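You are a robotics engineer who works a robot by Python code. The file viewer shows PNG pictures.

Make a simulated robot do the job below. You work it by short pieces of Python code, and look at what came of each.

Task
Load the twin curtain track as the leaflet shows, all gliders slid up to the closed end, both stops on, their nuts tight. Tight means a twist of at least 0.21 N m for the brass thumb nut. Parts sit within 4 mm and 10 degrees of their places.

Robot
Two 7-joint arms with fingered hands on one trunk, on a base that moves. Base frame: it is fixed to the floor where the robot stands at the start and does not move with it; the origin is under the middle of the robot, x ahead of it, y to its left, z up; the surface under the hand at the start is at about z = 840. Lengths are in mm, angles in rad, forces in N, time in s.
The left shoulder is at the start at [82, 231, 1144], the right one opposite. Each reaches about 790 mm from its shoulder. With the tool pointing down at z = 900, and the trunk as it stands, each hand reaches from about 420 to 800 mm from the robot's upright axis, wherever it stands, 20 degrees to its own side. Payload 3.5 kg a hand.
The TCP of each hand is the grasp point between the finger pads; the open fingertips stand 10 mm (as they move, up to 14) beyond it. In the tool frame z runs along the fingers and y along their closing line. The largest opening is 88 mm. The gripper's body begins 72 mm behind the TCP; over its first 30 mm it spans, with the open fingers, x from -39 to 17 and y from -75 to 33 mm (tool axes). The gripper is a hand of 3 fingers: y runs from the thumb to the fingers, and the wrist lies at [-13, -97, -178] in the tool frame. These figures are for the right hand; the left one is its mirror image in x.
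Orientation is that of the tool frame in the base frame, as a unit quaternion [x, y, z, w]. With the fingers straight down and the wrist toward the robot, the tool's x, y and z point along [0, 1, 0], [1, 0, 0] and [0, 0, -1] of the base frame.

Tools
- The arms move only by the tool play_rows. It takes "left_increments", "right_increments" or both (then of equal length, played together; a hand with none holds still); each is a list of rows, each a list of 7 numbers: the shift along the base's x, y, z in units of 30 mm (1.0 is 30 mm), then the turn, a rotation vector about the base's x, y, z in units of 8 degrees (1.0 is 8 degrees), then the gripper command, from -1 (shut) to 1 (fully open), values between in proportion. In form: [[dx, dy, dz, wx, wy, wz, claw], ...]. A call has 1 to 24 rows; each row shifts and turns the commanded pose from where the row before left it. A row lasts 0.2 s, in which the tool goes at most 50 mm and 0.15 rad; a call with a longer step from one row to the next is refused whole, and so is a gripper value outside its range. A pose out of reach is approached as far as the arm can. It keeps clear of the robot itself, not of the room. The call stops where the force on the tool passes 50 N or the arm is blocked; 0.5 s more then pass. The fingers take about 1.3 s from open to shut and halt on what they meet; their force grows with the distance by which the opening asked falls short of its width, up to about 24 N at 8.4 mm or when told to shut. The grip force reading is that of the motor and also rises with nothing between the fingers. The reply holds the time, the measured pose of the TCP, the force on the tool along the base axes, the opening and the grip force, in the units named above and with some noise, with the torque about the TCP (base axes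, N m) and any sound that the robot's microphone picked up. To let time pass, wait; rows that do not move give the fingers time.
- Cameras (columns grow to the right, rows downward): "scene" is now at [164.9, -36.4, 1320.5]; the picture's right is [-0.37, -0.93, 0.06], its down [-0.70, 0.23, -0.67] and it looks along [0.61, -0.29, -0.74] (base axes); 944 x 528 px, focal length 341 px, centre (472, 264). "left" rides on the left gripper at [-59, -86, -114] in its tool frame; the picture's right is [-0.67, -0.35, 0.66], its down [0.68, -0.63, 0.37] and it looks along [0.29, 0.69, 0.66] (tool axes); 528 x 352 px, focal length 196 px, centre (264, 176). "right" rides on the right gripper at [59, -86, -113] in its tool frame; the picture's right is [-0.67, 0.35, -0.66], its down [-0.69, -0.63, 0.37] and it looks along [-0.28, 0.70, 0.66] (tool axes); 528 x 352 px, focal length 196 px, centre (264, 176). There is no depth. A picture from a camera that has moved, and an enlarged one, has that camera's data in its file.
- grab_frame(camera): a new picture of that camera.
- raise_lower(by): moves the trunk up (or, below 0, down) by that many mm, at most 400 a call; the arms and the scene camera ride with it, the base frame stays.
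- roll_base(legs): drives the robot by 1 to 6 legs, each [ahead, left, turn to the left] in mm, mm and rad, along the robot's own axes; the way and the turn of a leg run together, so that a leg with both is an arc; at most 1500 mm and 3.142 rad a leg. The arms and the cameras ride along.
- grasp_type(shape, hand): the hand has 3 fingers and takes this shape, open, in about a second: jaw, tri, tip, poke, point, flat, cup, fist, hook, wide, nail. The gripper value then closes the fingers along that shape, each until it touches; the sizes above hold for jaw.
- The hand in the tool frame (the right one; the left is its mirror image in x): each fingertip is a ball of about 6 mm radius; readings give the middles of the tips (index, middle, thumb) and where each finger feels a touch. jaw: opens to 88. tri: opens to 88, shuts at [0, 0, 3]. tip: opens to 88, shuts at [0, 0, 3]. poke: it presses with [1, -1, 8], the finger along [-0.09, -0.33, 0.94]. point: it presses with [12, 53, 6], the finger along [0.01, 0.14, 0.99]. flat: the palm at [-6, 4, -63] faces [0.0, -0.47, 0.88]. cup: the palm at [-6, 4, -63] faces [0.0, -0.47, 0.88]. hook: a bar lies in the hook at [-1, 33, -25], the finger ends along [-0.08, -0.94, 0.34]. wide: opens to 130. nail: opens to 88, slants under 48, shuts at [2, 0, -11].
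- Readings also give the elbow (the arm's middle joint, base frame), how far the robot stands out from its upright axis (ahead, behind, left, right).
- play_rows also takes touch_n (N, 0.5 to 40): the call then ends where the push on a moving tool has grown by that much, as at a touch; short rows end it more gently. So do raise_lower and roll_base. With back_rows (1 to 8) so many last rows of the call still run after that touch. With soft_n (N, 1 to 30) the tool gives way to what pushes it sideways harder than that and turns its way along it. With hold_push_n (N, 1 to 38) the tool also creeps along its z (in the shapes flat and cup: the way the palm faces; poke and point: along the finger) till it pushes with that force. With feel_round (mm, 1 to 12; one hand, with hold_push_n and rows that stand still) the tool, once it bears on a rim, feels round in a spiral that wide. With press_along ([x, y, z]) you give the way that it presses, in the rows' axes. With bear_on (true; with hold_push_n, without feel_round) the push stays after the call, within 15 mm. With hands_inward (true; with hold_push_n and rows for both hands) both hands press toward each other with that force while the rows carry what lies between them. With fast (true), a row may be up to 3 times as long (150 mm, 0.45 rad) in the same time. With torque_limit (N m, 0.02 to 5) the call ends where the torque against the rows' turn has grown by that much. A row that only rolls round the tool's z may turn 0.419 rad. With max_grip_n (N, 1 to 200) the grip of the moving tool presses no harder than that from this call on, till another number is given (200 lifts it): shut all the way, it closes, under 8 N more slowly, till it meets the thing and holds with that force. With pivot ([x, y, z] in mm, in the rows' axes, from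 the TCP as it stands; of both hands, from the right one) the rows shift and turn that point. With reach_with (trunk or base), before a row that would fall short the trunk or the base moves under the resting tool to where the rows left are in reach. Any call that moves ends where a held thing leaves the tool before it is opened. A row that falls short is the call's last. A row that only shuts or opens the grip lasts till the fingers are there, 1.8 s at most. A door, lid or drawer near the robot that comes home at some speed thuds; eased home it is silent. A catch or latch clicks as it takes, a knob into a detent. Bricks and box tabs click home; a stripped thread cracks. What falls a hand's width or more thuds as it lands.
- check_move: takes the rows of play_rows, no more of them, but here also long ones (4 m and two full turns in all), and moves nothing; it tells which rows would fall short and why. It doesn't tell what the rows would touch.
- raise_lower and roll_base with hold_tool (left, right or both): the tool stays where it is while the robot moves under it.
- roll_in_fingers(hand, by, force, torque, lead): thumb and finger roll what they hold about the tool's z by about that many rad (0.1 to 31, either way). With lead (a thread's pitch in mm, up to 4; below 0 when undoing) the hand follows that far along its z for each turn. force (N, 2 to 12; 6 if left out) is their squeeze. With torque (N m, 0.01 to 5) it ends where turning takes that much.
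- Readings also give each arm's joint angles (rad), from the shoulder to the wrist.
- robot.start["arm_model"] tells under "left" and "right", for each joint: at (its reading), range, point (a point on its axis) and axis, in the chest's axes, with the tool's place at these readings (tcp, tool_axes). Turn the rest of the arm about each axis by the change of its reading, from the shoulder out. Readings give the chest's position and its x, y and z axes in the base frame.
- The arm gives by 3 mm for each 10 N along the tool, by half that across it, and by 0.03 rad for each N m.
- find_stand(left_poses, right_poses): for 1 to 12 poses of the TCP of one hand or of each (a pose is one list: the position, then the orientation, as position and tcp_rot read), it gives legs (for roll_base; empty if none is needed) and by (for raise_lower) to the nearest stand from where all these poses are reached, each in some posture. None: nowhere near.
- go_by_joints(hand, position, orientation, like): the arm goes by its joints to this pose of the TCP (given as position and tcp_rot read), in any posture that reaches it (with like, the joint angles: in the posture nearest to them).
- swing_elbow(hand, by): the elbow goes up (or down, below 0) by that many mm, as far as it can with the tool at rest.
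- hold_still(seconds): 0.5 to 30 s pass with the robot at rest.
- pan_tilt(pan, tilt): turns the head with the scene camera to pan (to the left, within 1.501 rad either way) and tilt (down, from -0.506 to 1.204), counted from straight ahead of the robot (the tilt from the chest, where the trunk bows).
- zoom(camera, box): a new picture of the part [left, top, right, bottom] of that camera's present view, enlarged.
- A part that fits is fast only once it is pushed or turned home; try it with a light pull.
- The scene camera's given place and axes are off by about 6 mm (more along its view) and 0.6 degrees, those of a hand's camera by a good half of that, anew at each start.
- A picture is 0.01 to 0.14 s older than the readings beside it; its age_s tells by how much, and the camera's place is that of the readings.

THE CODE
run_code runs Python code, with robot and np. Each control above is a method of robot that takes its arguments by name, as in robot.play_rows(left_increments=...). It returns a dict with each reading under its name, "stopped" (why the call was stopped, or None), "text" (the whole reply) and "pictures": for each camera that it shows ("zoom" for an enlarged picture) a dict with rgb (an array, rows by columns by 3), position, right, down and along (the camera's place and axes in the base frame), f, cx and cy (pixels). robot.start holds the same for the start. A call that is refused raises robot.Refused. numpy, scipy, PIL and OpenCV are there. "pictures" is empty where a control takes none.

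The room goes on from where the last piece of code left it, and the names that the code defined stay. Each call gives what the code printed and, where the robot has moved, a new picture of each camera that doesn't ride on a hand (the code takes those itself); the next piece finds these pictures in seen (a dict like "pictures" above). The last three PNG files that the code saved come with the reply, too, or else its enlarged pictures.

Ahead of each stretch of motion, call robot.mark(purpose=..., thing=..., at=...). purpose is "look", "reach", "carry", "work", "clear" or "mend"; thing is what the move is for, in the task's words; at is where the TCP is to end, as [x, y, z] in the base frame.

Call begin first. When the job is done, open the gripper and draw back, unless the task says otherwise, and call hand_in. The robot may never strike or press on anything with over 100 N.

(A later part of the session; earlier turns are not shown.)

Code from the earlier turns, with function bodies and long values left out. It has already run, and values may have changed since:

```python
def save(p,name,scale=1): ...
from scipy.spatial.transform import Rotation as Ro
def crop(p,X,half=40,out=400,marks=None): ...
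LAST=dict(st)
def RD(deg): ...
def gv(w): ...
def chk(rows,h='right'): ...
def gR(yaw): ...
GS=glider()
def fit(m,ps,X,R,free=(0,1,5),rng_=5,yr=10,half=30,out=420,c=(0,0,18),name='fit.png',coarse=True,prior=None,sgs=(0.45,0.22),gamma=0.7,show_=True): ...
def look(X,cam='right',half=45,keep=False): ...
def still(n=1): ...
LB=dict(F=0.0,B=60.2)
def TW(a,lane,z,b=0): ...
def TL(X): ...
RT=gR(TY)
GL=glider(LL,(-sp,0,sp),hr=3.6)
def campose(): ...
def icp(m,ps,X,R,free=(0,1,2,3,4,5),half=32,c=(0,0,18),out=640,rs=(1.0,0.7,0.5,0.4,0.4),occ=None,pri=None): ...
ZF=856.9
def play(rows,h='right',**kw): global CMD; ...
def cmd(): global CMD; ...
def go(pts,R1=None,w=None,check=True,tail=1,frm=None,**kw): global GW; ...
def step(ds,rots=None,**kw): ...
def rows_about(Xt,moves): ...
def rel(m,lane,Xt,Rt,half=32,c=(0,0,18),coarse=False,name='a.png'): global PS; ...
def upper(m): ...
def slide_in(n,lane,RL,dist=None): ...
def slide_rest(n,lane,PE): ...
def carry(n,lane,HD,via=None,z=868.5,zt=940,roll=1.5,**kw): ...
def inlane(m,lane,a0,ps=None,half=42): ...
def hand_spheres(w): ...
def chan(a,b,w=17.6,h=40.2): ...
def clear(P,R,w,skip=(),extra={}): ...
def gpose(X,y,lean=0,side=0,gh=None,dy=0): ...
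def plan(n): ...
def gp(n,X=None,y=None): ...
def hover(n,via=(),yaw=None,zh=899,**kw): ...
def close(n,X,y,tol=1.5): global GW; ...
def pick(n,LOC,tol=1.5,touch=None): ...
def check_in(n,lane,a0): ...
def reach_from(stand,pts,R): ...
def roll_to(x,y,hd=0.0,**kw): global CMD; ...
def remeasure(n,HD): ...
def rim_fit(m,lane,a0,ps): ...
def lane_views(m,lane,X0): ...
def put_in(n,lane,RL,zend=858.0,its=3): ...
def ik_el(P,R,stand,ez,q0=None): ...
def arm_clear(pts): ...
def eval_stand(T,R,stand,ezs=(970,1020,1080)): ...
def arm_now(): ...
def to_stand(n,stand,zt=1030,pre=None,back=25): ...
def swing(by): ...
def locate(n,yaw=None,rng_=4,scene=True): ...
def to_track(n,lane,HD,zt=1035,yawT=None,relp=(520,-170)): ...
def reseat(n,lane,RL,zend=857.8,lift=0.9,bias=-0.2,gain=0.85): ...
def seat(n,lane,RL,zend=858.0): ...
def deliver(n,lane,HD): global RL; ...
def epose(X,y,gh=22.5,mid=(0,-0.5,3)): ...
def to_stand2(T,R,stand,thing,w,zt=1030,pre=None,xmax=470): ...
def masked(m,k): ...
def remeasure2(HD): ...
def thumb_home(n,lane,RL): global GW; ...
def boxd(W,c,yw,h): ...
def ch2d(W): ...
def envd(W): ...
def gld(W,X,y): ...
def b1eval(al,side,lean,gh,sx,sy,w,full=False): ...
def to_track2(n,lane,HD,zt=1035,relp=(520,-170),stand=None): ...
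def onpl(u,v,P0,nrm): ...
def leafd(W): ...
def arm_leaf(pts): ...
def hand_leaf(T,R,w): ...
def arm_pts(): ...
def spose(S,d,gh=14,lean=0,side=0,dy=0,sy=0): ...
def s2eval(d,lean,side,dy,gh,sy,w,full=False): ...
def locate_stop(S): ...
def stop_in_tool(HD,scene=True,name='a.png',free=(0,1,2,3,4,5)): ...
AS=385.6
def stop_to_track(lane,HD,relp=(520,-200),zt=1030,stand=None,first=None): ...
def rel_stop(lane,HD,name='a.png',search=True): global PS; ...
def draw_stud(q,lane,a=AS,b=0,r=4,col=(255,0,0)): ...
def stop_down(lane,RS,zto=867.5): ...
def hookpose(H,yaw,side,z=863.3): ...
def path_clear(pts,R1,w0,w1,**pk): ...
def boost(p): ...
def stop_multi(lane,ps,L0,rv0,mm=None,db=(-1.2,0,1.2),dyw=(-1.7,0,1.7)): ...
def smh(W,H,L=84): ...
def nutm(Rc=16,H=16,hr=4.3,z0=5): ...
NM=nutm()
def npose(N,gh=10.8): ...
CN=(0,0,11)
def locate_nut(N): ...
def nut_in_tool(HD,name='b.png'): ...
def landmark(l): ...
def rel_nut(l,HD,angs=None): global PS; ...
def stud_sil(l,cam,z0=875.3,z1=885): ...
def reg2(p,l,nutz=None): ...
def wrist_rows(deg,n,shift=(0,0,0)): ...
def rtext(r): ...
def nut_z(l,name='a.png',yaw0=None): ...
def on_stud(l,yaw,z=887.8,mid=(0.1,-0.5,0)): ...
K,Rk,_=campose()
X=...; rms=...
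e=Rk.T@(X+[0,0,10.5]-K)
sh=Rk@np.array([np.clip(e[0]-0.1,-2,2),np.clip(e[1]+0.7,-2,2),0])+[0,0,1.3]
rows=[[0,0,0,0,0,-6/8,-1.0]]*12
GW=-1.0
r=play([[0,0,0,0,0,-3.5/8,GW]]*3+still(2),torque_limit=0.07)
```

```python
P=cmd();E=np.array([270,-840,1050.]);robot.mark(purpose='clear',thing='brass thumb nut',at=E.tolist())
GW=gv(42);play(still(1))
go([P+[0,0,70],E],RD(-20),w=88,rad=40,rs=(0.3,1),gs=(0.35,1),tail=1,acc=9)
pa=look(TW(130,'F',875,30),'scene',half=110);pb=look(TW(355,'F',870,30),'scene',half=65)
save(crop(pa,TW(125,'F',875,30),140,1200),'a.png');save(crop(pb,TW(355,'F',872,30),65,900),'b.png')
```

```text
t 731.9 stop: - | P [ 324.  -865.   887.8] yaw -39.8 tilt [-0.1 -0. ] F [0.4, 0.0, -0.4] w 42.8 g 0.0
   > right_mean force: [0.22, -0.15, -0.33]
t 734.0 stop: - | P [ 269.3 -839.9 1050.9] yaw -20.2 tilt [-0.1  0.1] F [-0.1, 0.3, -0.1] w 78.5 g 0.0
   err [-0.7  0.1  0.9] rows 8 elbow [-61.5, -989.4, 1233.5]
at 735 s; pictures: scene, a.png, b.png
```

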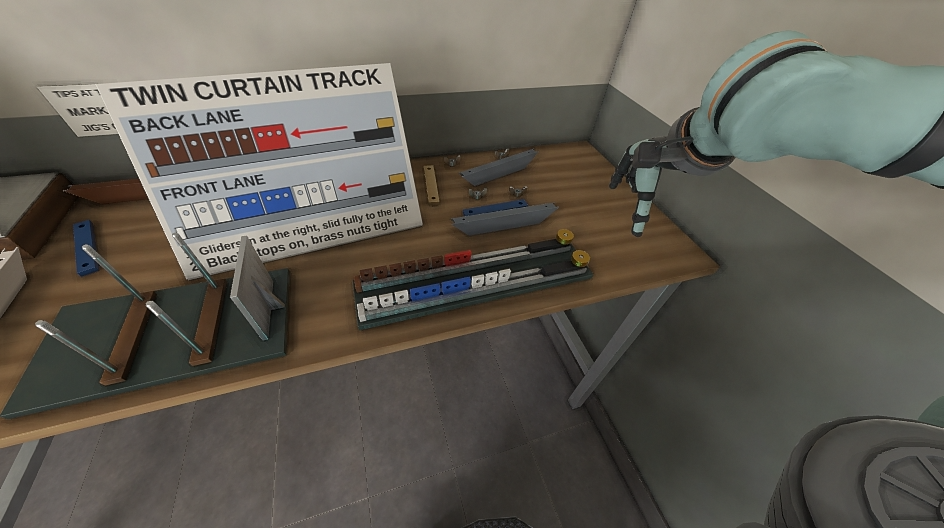

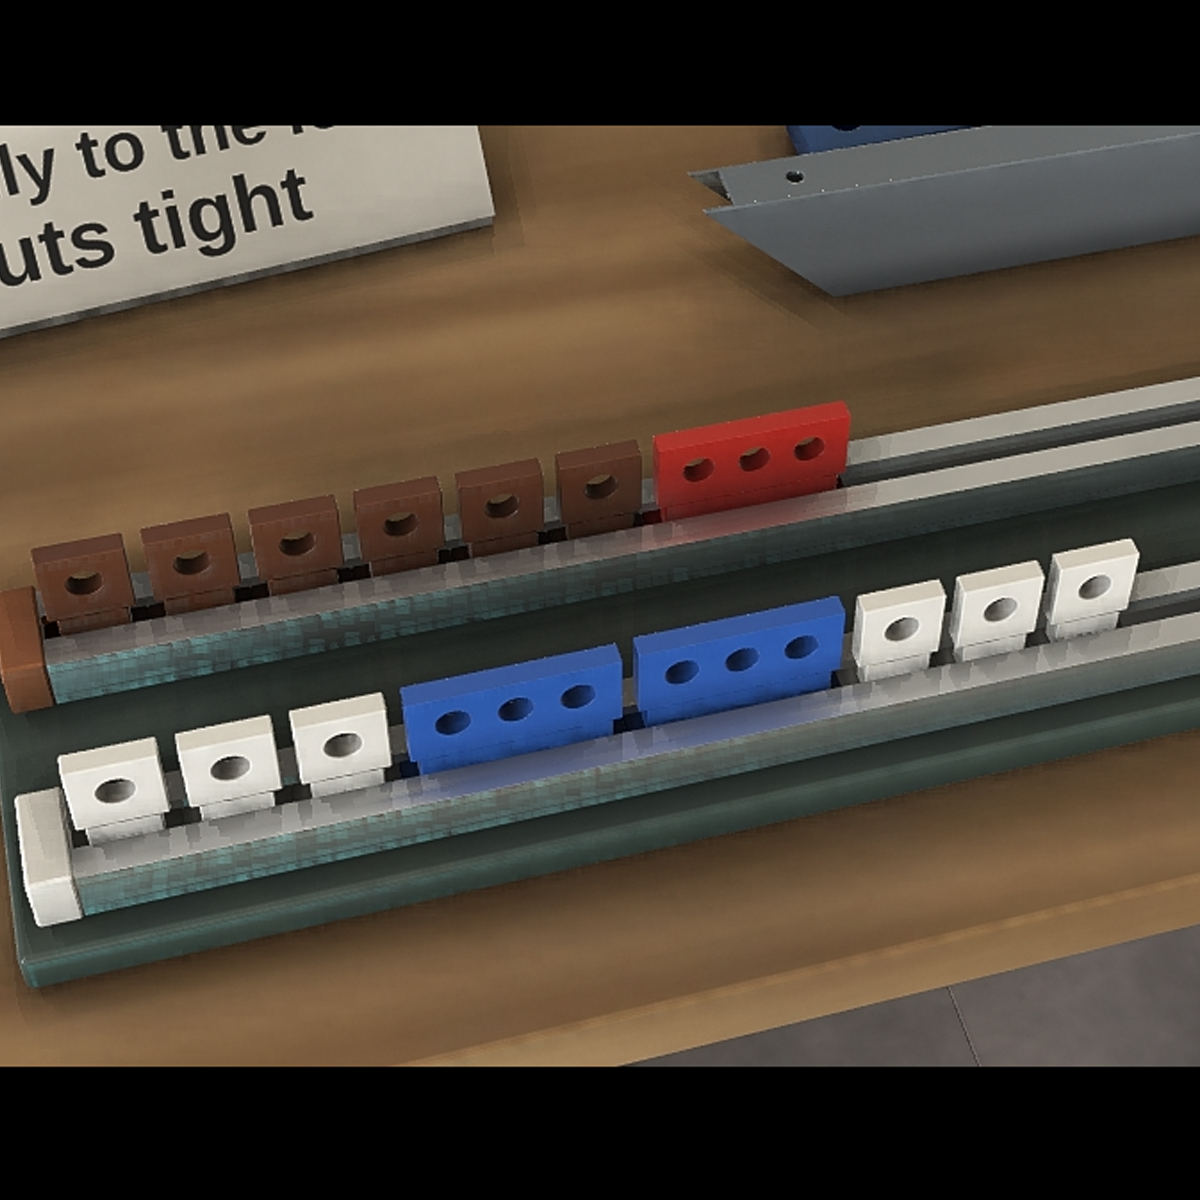

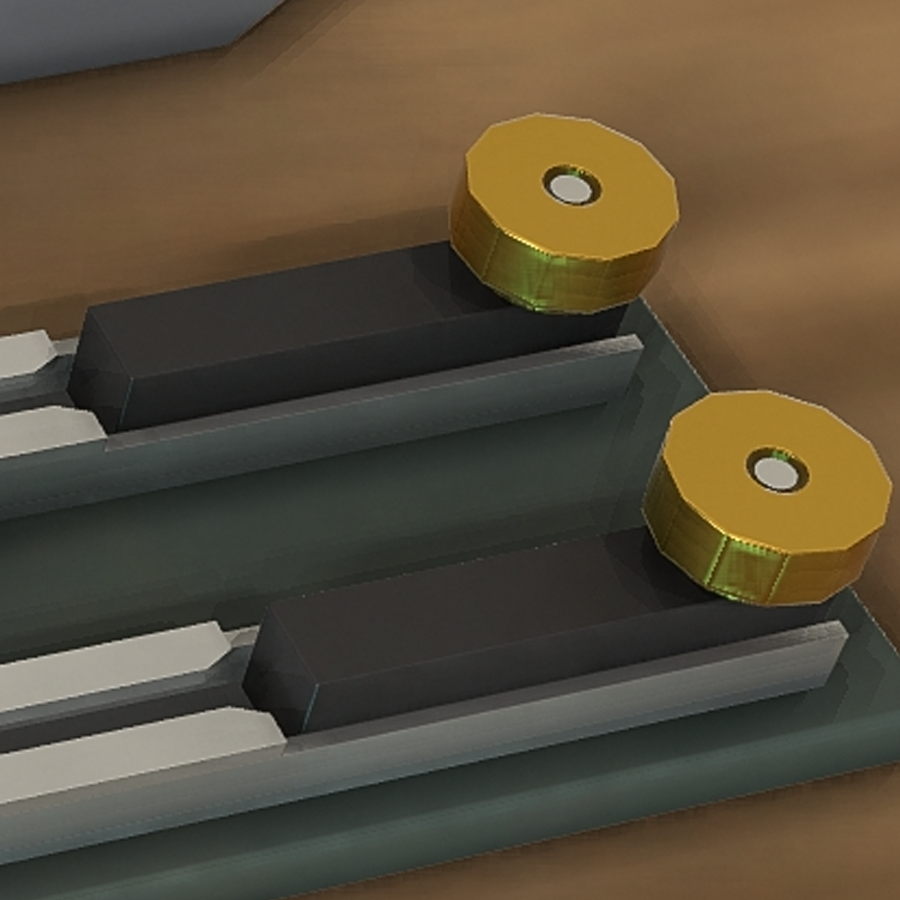

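```python
GT={id(GS):masked(GS,GS.P[:,2]>15.5),id(GL):masked(GL,GL.P[:,2]>15.5)};ov=[]
for l,seq in (('B','SSSSSSL'),('F','SSSLLSSS')):
    a=0;prev=0
    for ch in seq:
        m=GS if ch=='S' else GL;Lg=23.8 if ch=='S' else 51.8;X0=TW(a+Lg/2,l,ZF);p=look(X0+[0,0,24],'scene',half=40);h=24 if ch=='S' else 36
        X,R,sc,o=fit(GT[id(m)],[p],X0,RT,free=(0,1),rng_=3,yr=0,half=h,c=(0,0,26),show_=False,out=300)
        X,R,rms,o=icp(GT[id(m)],[p],X,R,free=(0,1,4,5),half=h,c=(0,0,26),rs=(0.6,0.4));c=TL(X+R@[0,0,26])-[0,LB[l],0]
        print(l,ch,'a %.1f (nominal %.1f) b %.1f'%(c[0],a+Lg/2,c[1]),'rot',np.degrees(Ro.from_matrix(RT.T@R).as_rotvec()).round(1),'%.2f'%sc);a+=Lg
nut_z('B','c.png');nut_z('F','c.png')
z=robot.zoom(camera='scene',box=[60,50,480,285])['pictures']['zoom'];save(z,'a.png',1.3)
X=TW(5,'F',872,30);save(crop(look(X,'scene',half=55),X,52,800),'b.png')
```

```text
B S a 12.5 (nominal 11.9) b -0.8 rot [0.  0.6 1.2] 0.38
B S a 36.4 (nominal 35.7) b -0.6 rot [0.  0.  0.6] 0.35
B S a 60.4 (nominal 59.5) b -0.8 rot [-0.  -0.4 -0.8] 0.32
B S a 84.3 (nominal 83.3) b -1.0 rot [ 0.  -0.6 -1.1] 0.31
B S a 108.1 (nominal 107.1) b -1.3 rot [-0.  -0.  -0.1] 0.31
B S a 132.1 (nominal 130.9) b -1.0 rot [0.  0.1 0.3] 0.31
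B L a 169.9 (nominal 168.7) b -0.9 rot [-0.   0.3  0.7] 0.34
F S a 12.3 (nominal 11.9) b -0.3 rot [0.  0.8 0.7] 0.58
F S a 36.2 (nominal 35.7) b -0.5 rot [0.  0.2 0.4] 0.61
F S a 60.1 (nominal 59.5) b -0.6 rot [ 0.  -0.1 -0.1] 0.63
F L a 98.1 (nominal 97.3) b -0.6 rot [-0.   0.   0.3] 0.44
F L a 149.9 (nominal 149.1) b 0.3 rot [ 0.  -0.4  0.1] 0.42
F S a 187.9 (nominal 186.9) b -0.4 rot [-0.  -0.1  0.1] 0.57
F S a 211.8 (nominal 210.7) b -0.6 rot [-0.  -0.2  0.3] 0.55
F S a 235.8 (nominal 234.5) b 0.3 rot [-0.  -0.2  0.3] 0.53
nut z, yaw, score (scene, hand) [(np.float64(874.11), np.float64(2.3), np.float64(0.25)), (np.float64(873.68), np.float64(3.8), np.float64(0.29))]
nut z, yaw, score (scene, hand) [(np.float64(874.24), np.float64(-13.8), np.float64(0.3)), (np.float64(873.9), np.float64(-12.2), np.float64(0.35))]
at 750 s; pictures: c.png, a.png, b.png
```

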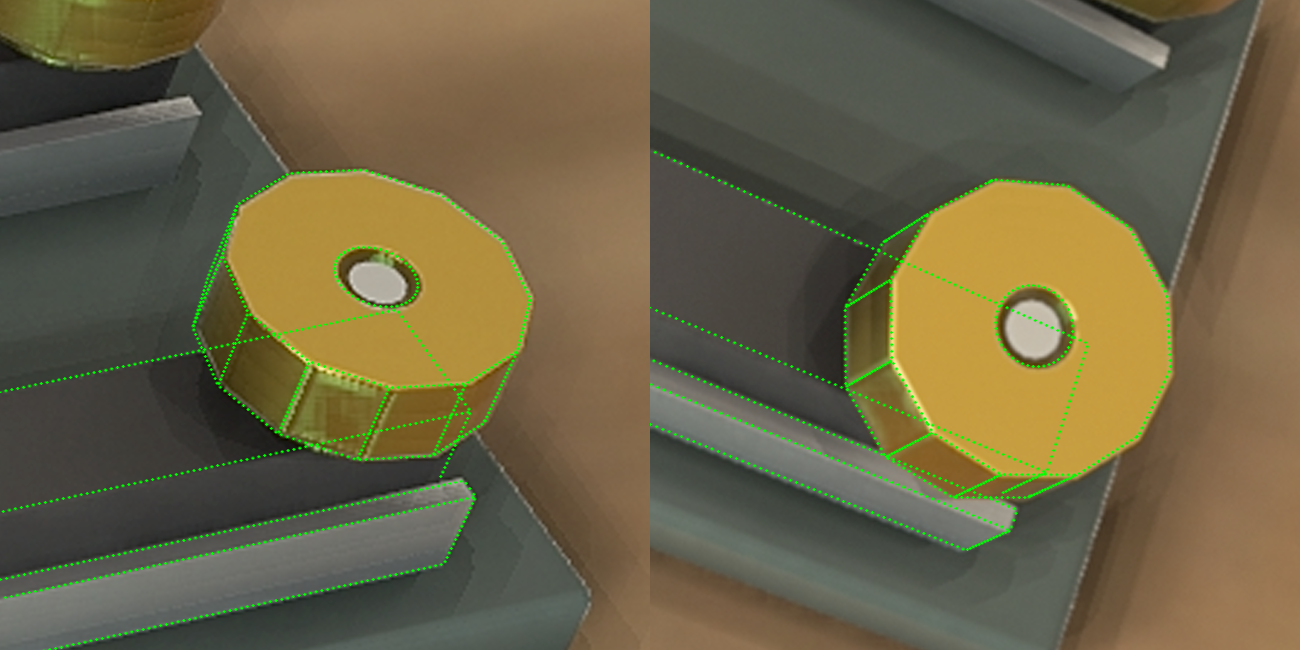

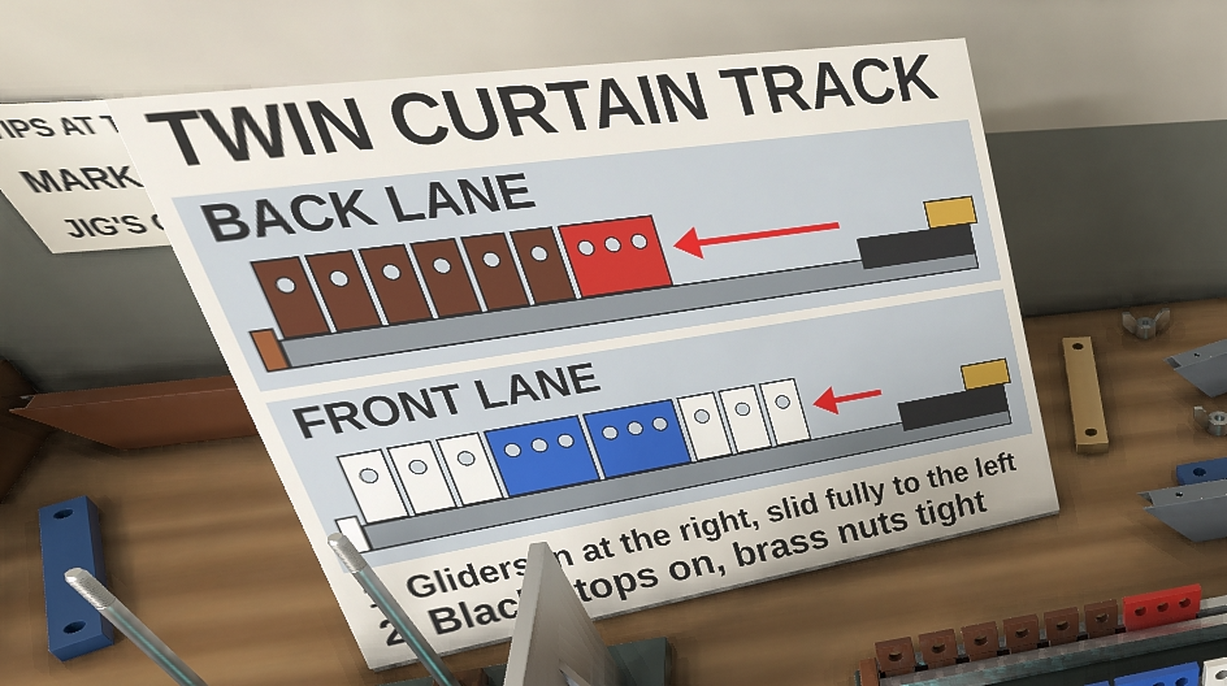

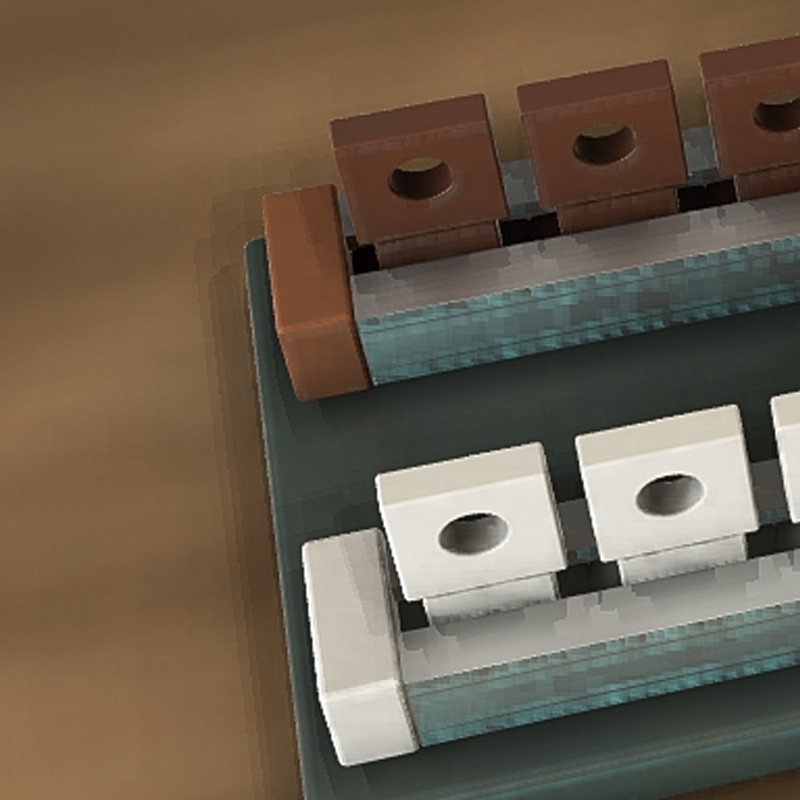

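Request:
hand_in()

```text
Handed in.
```

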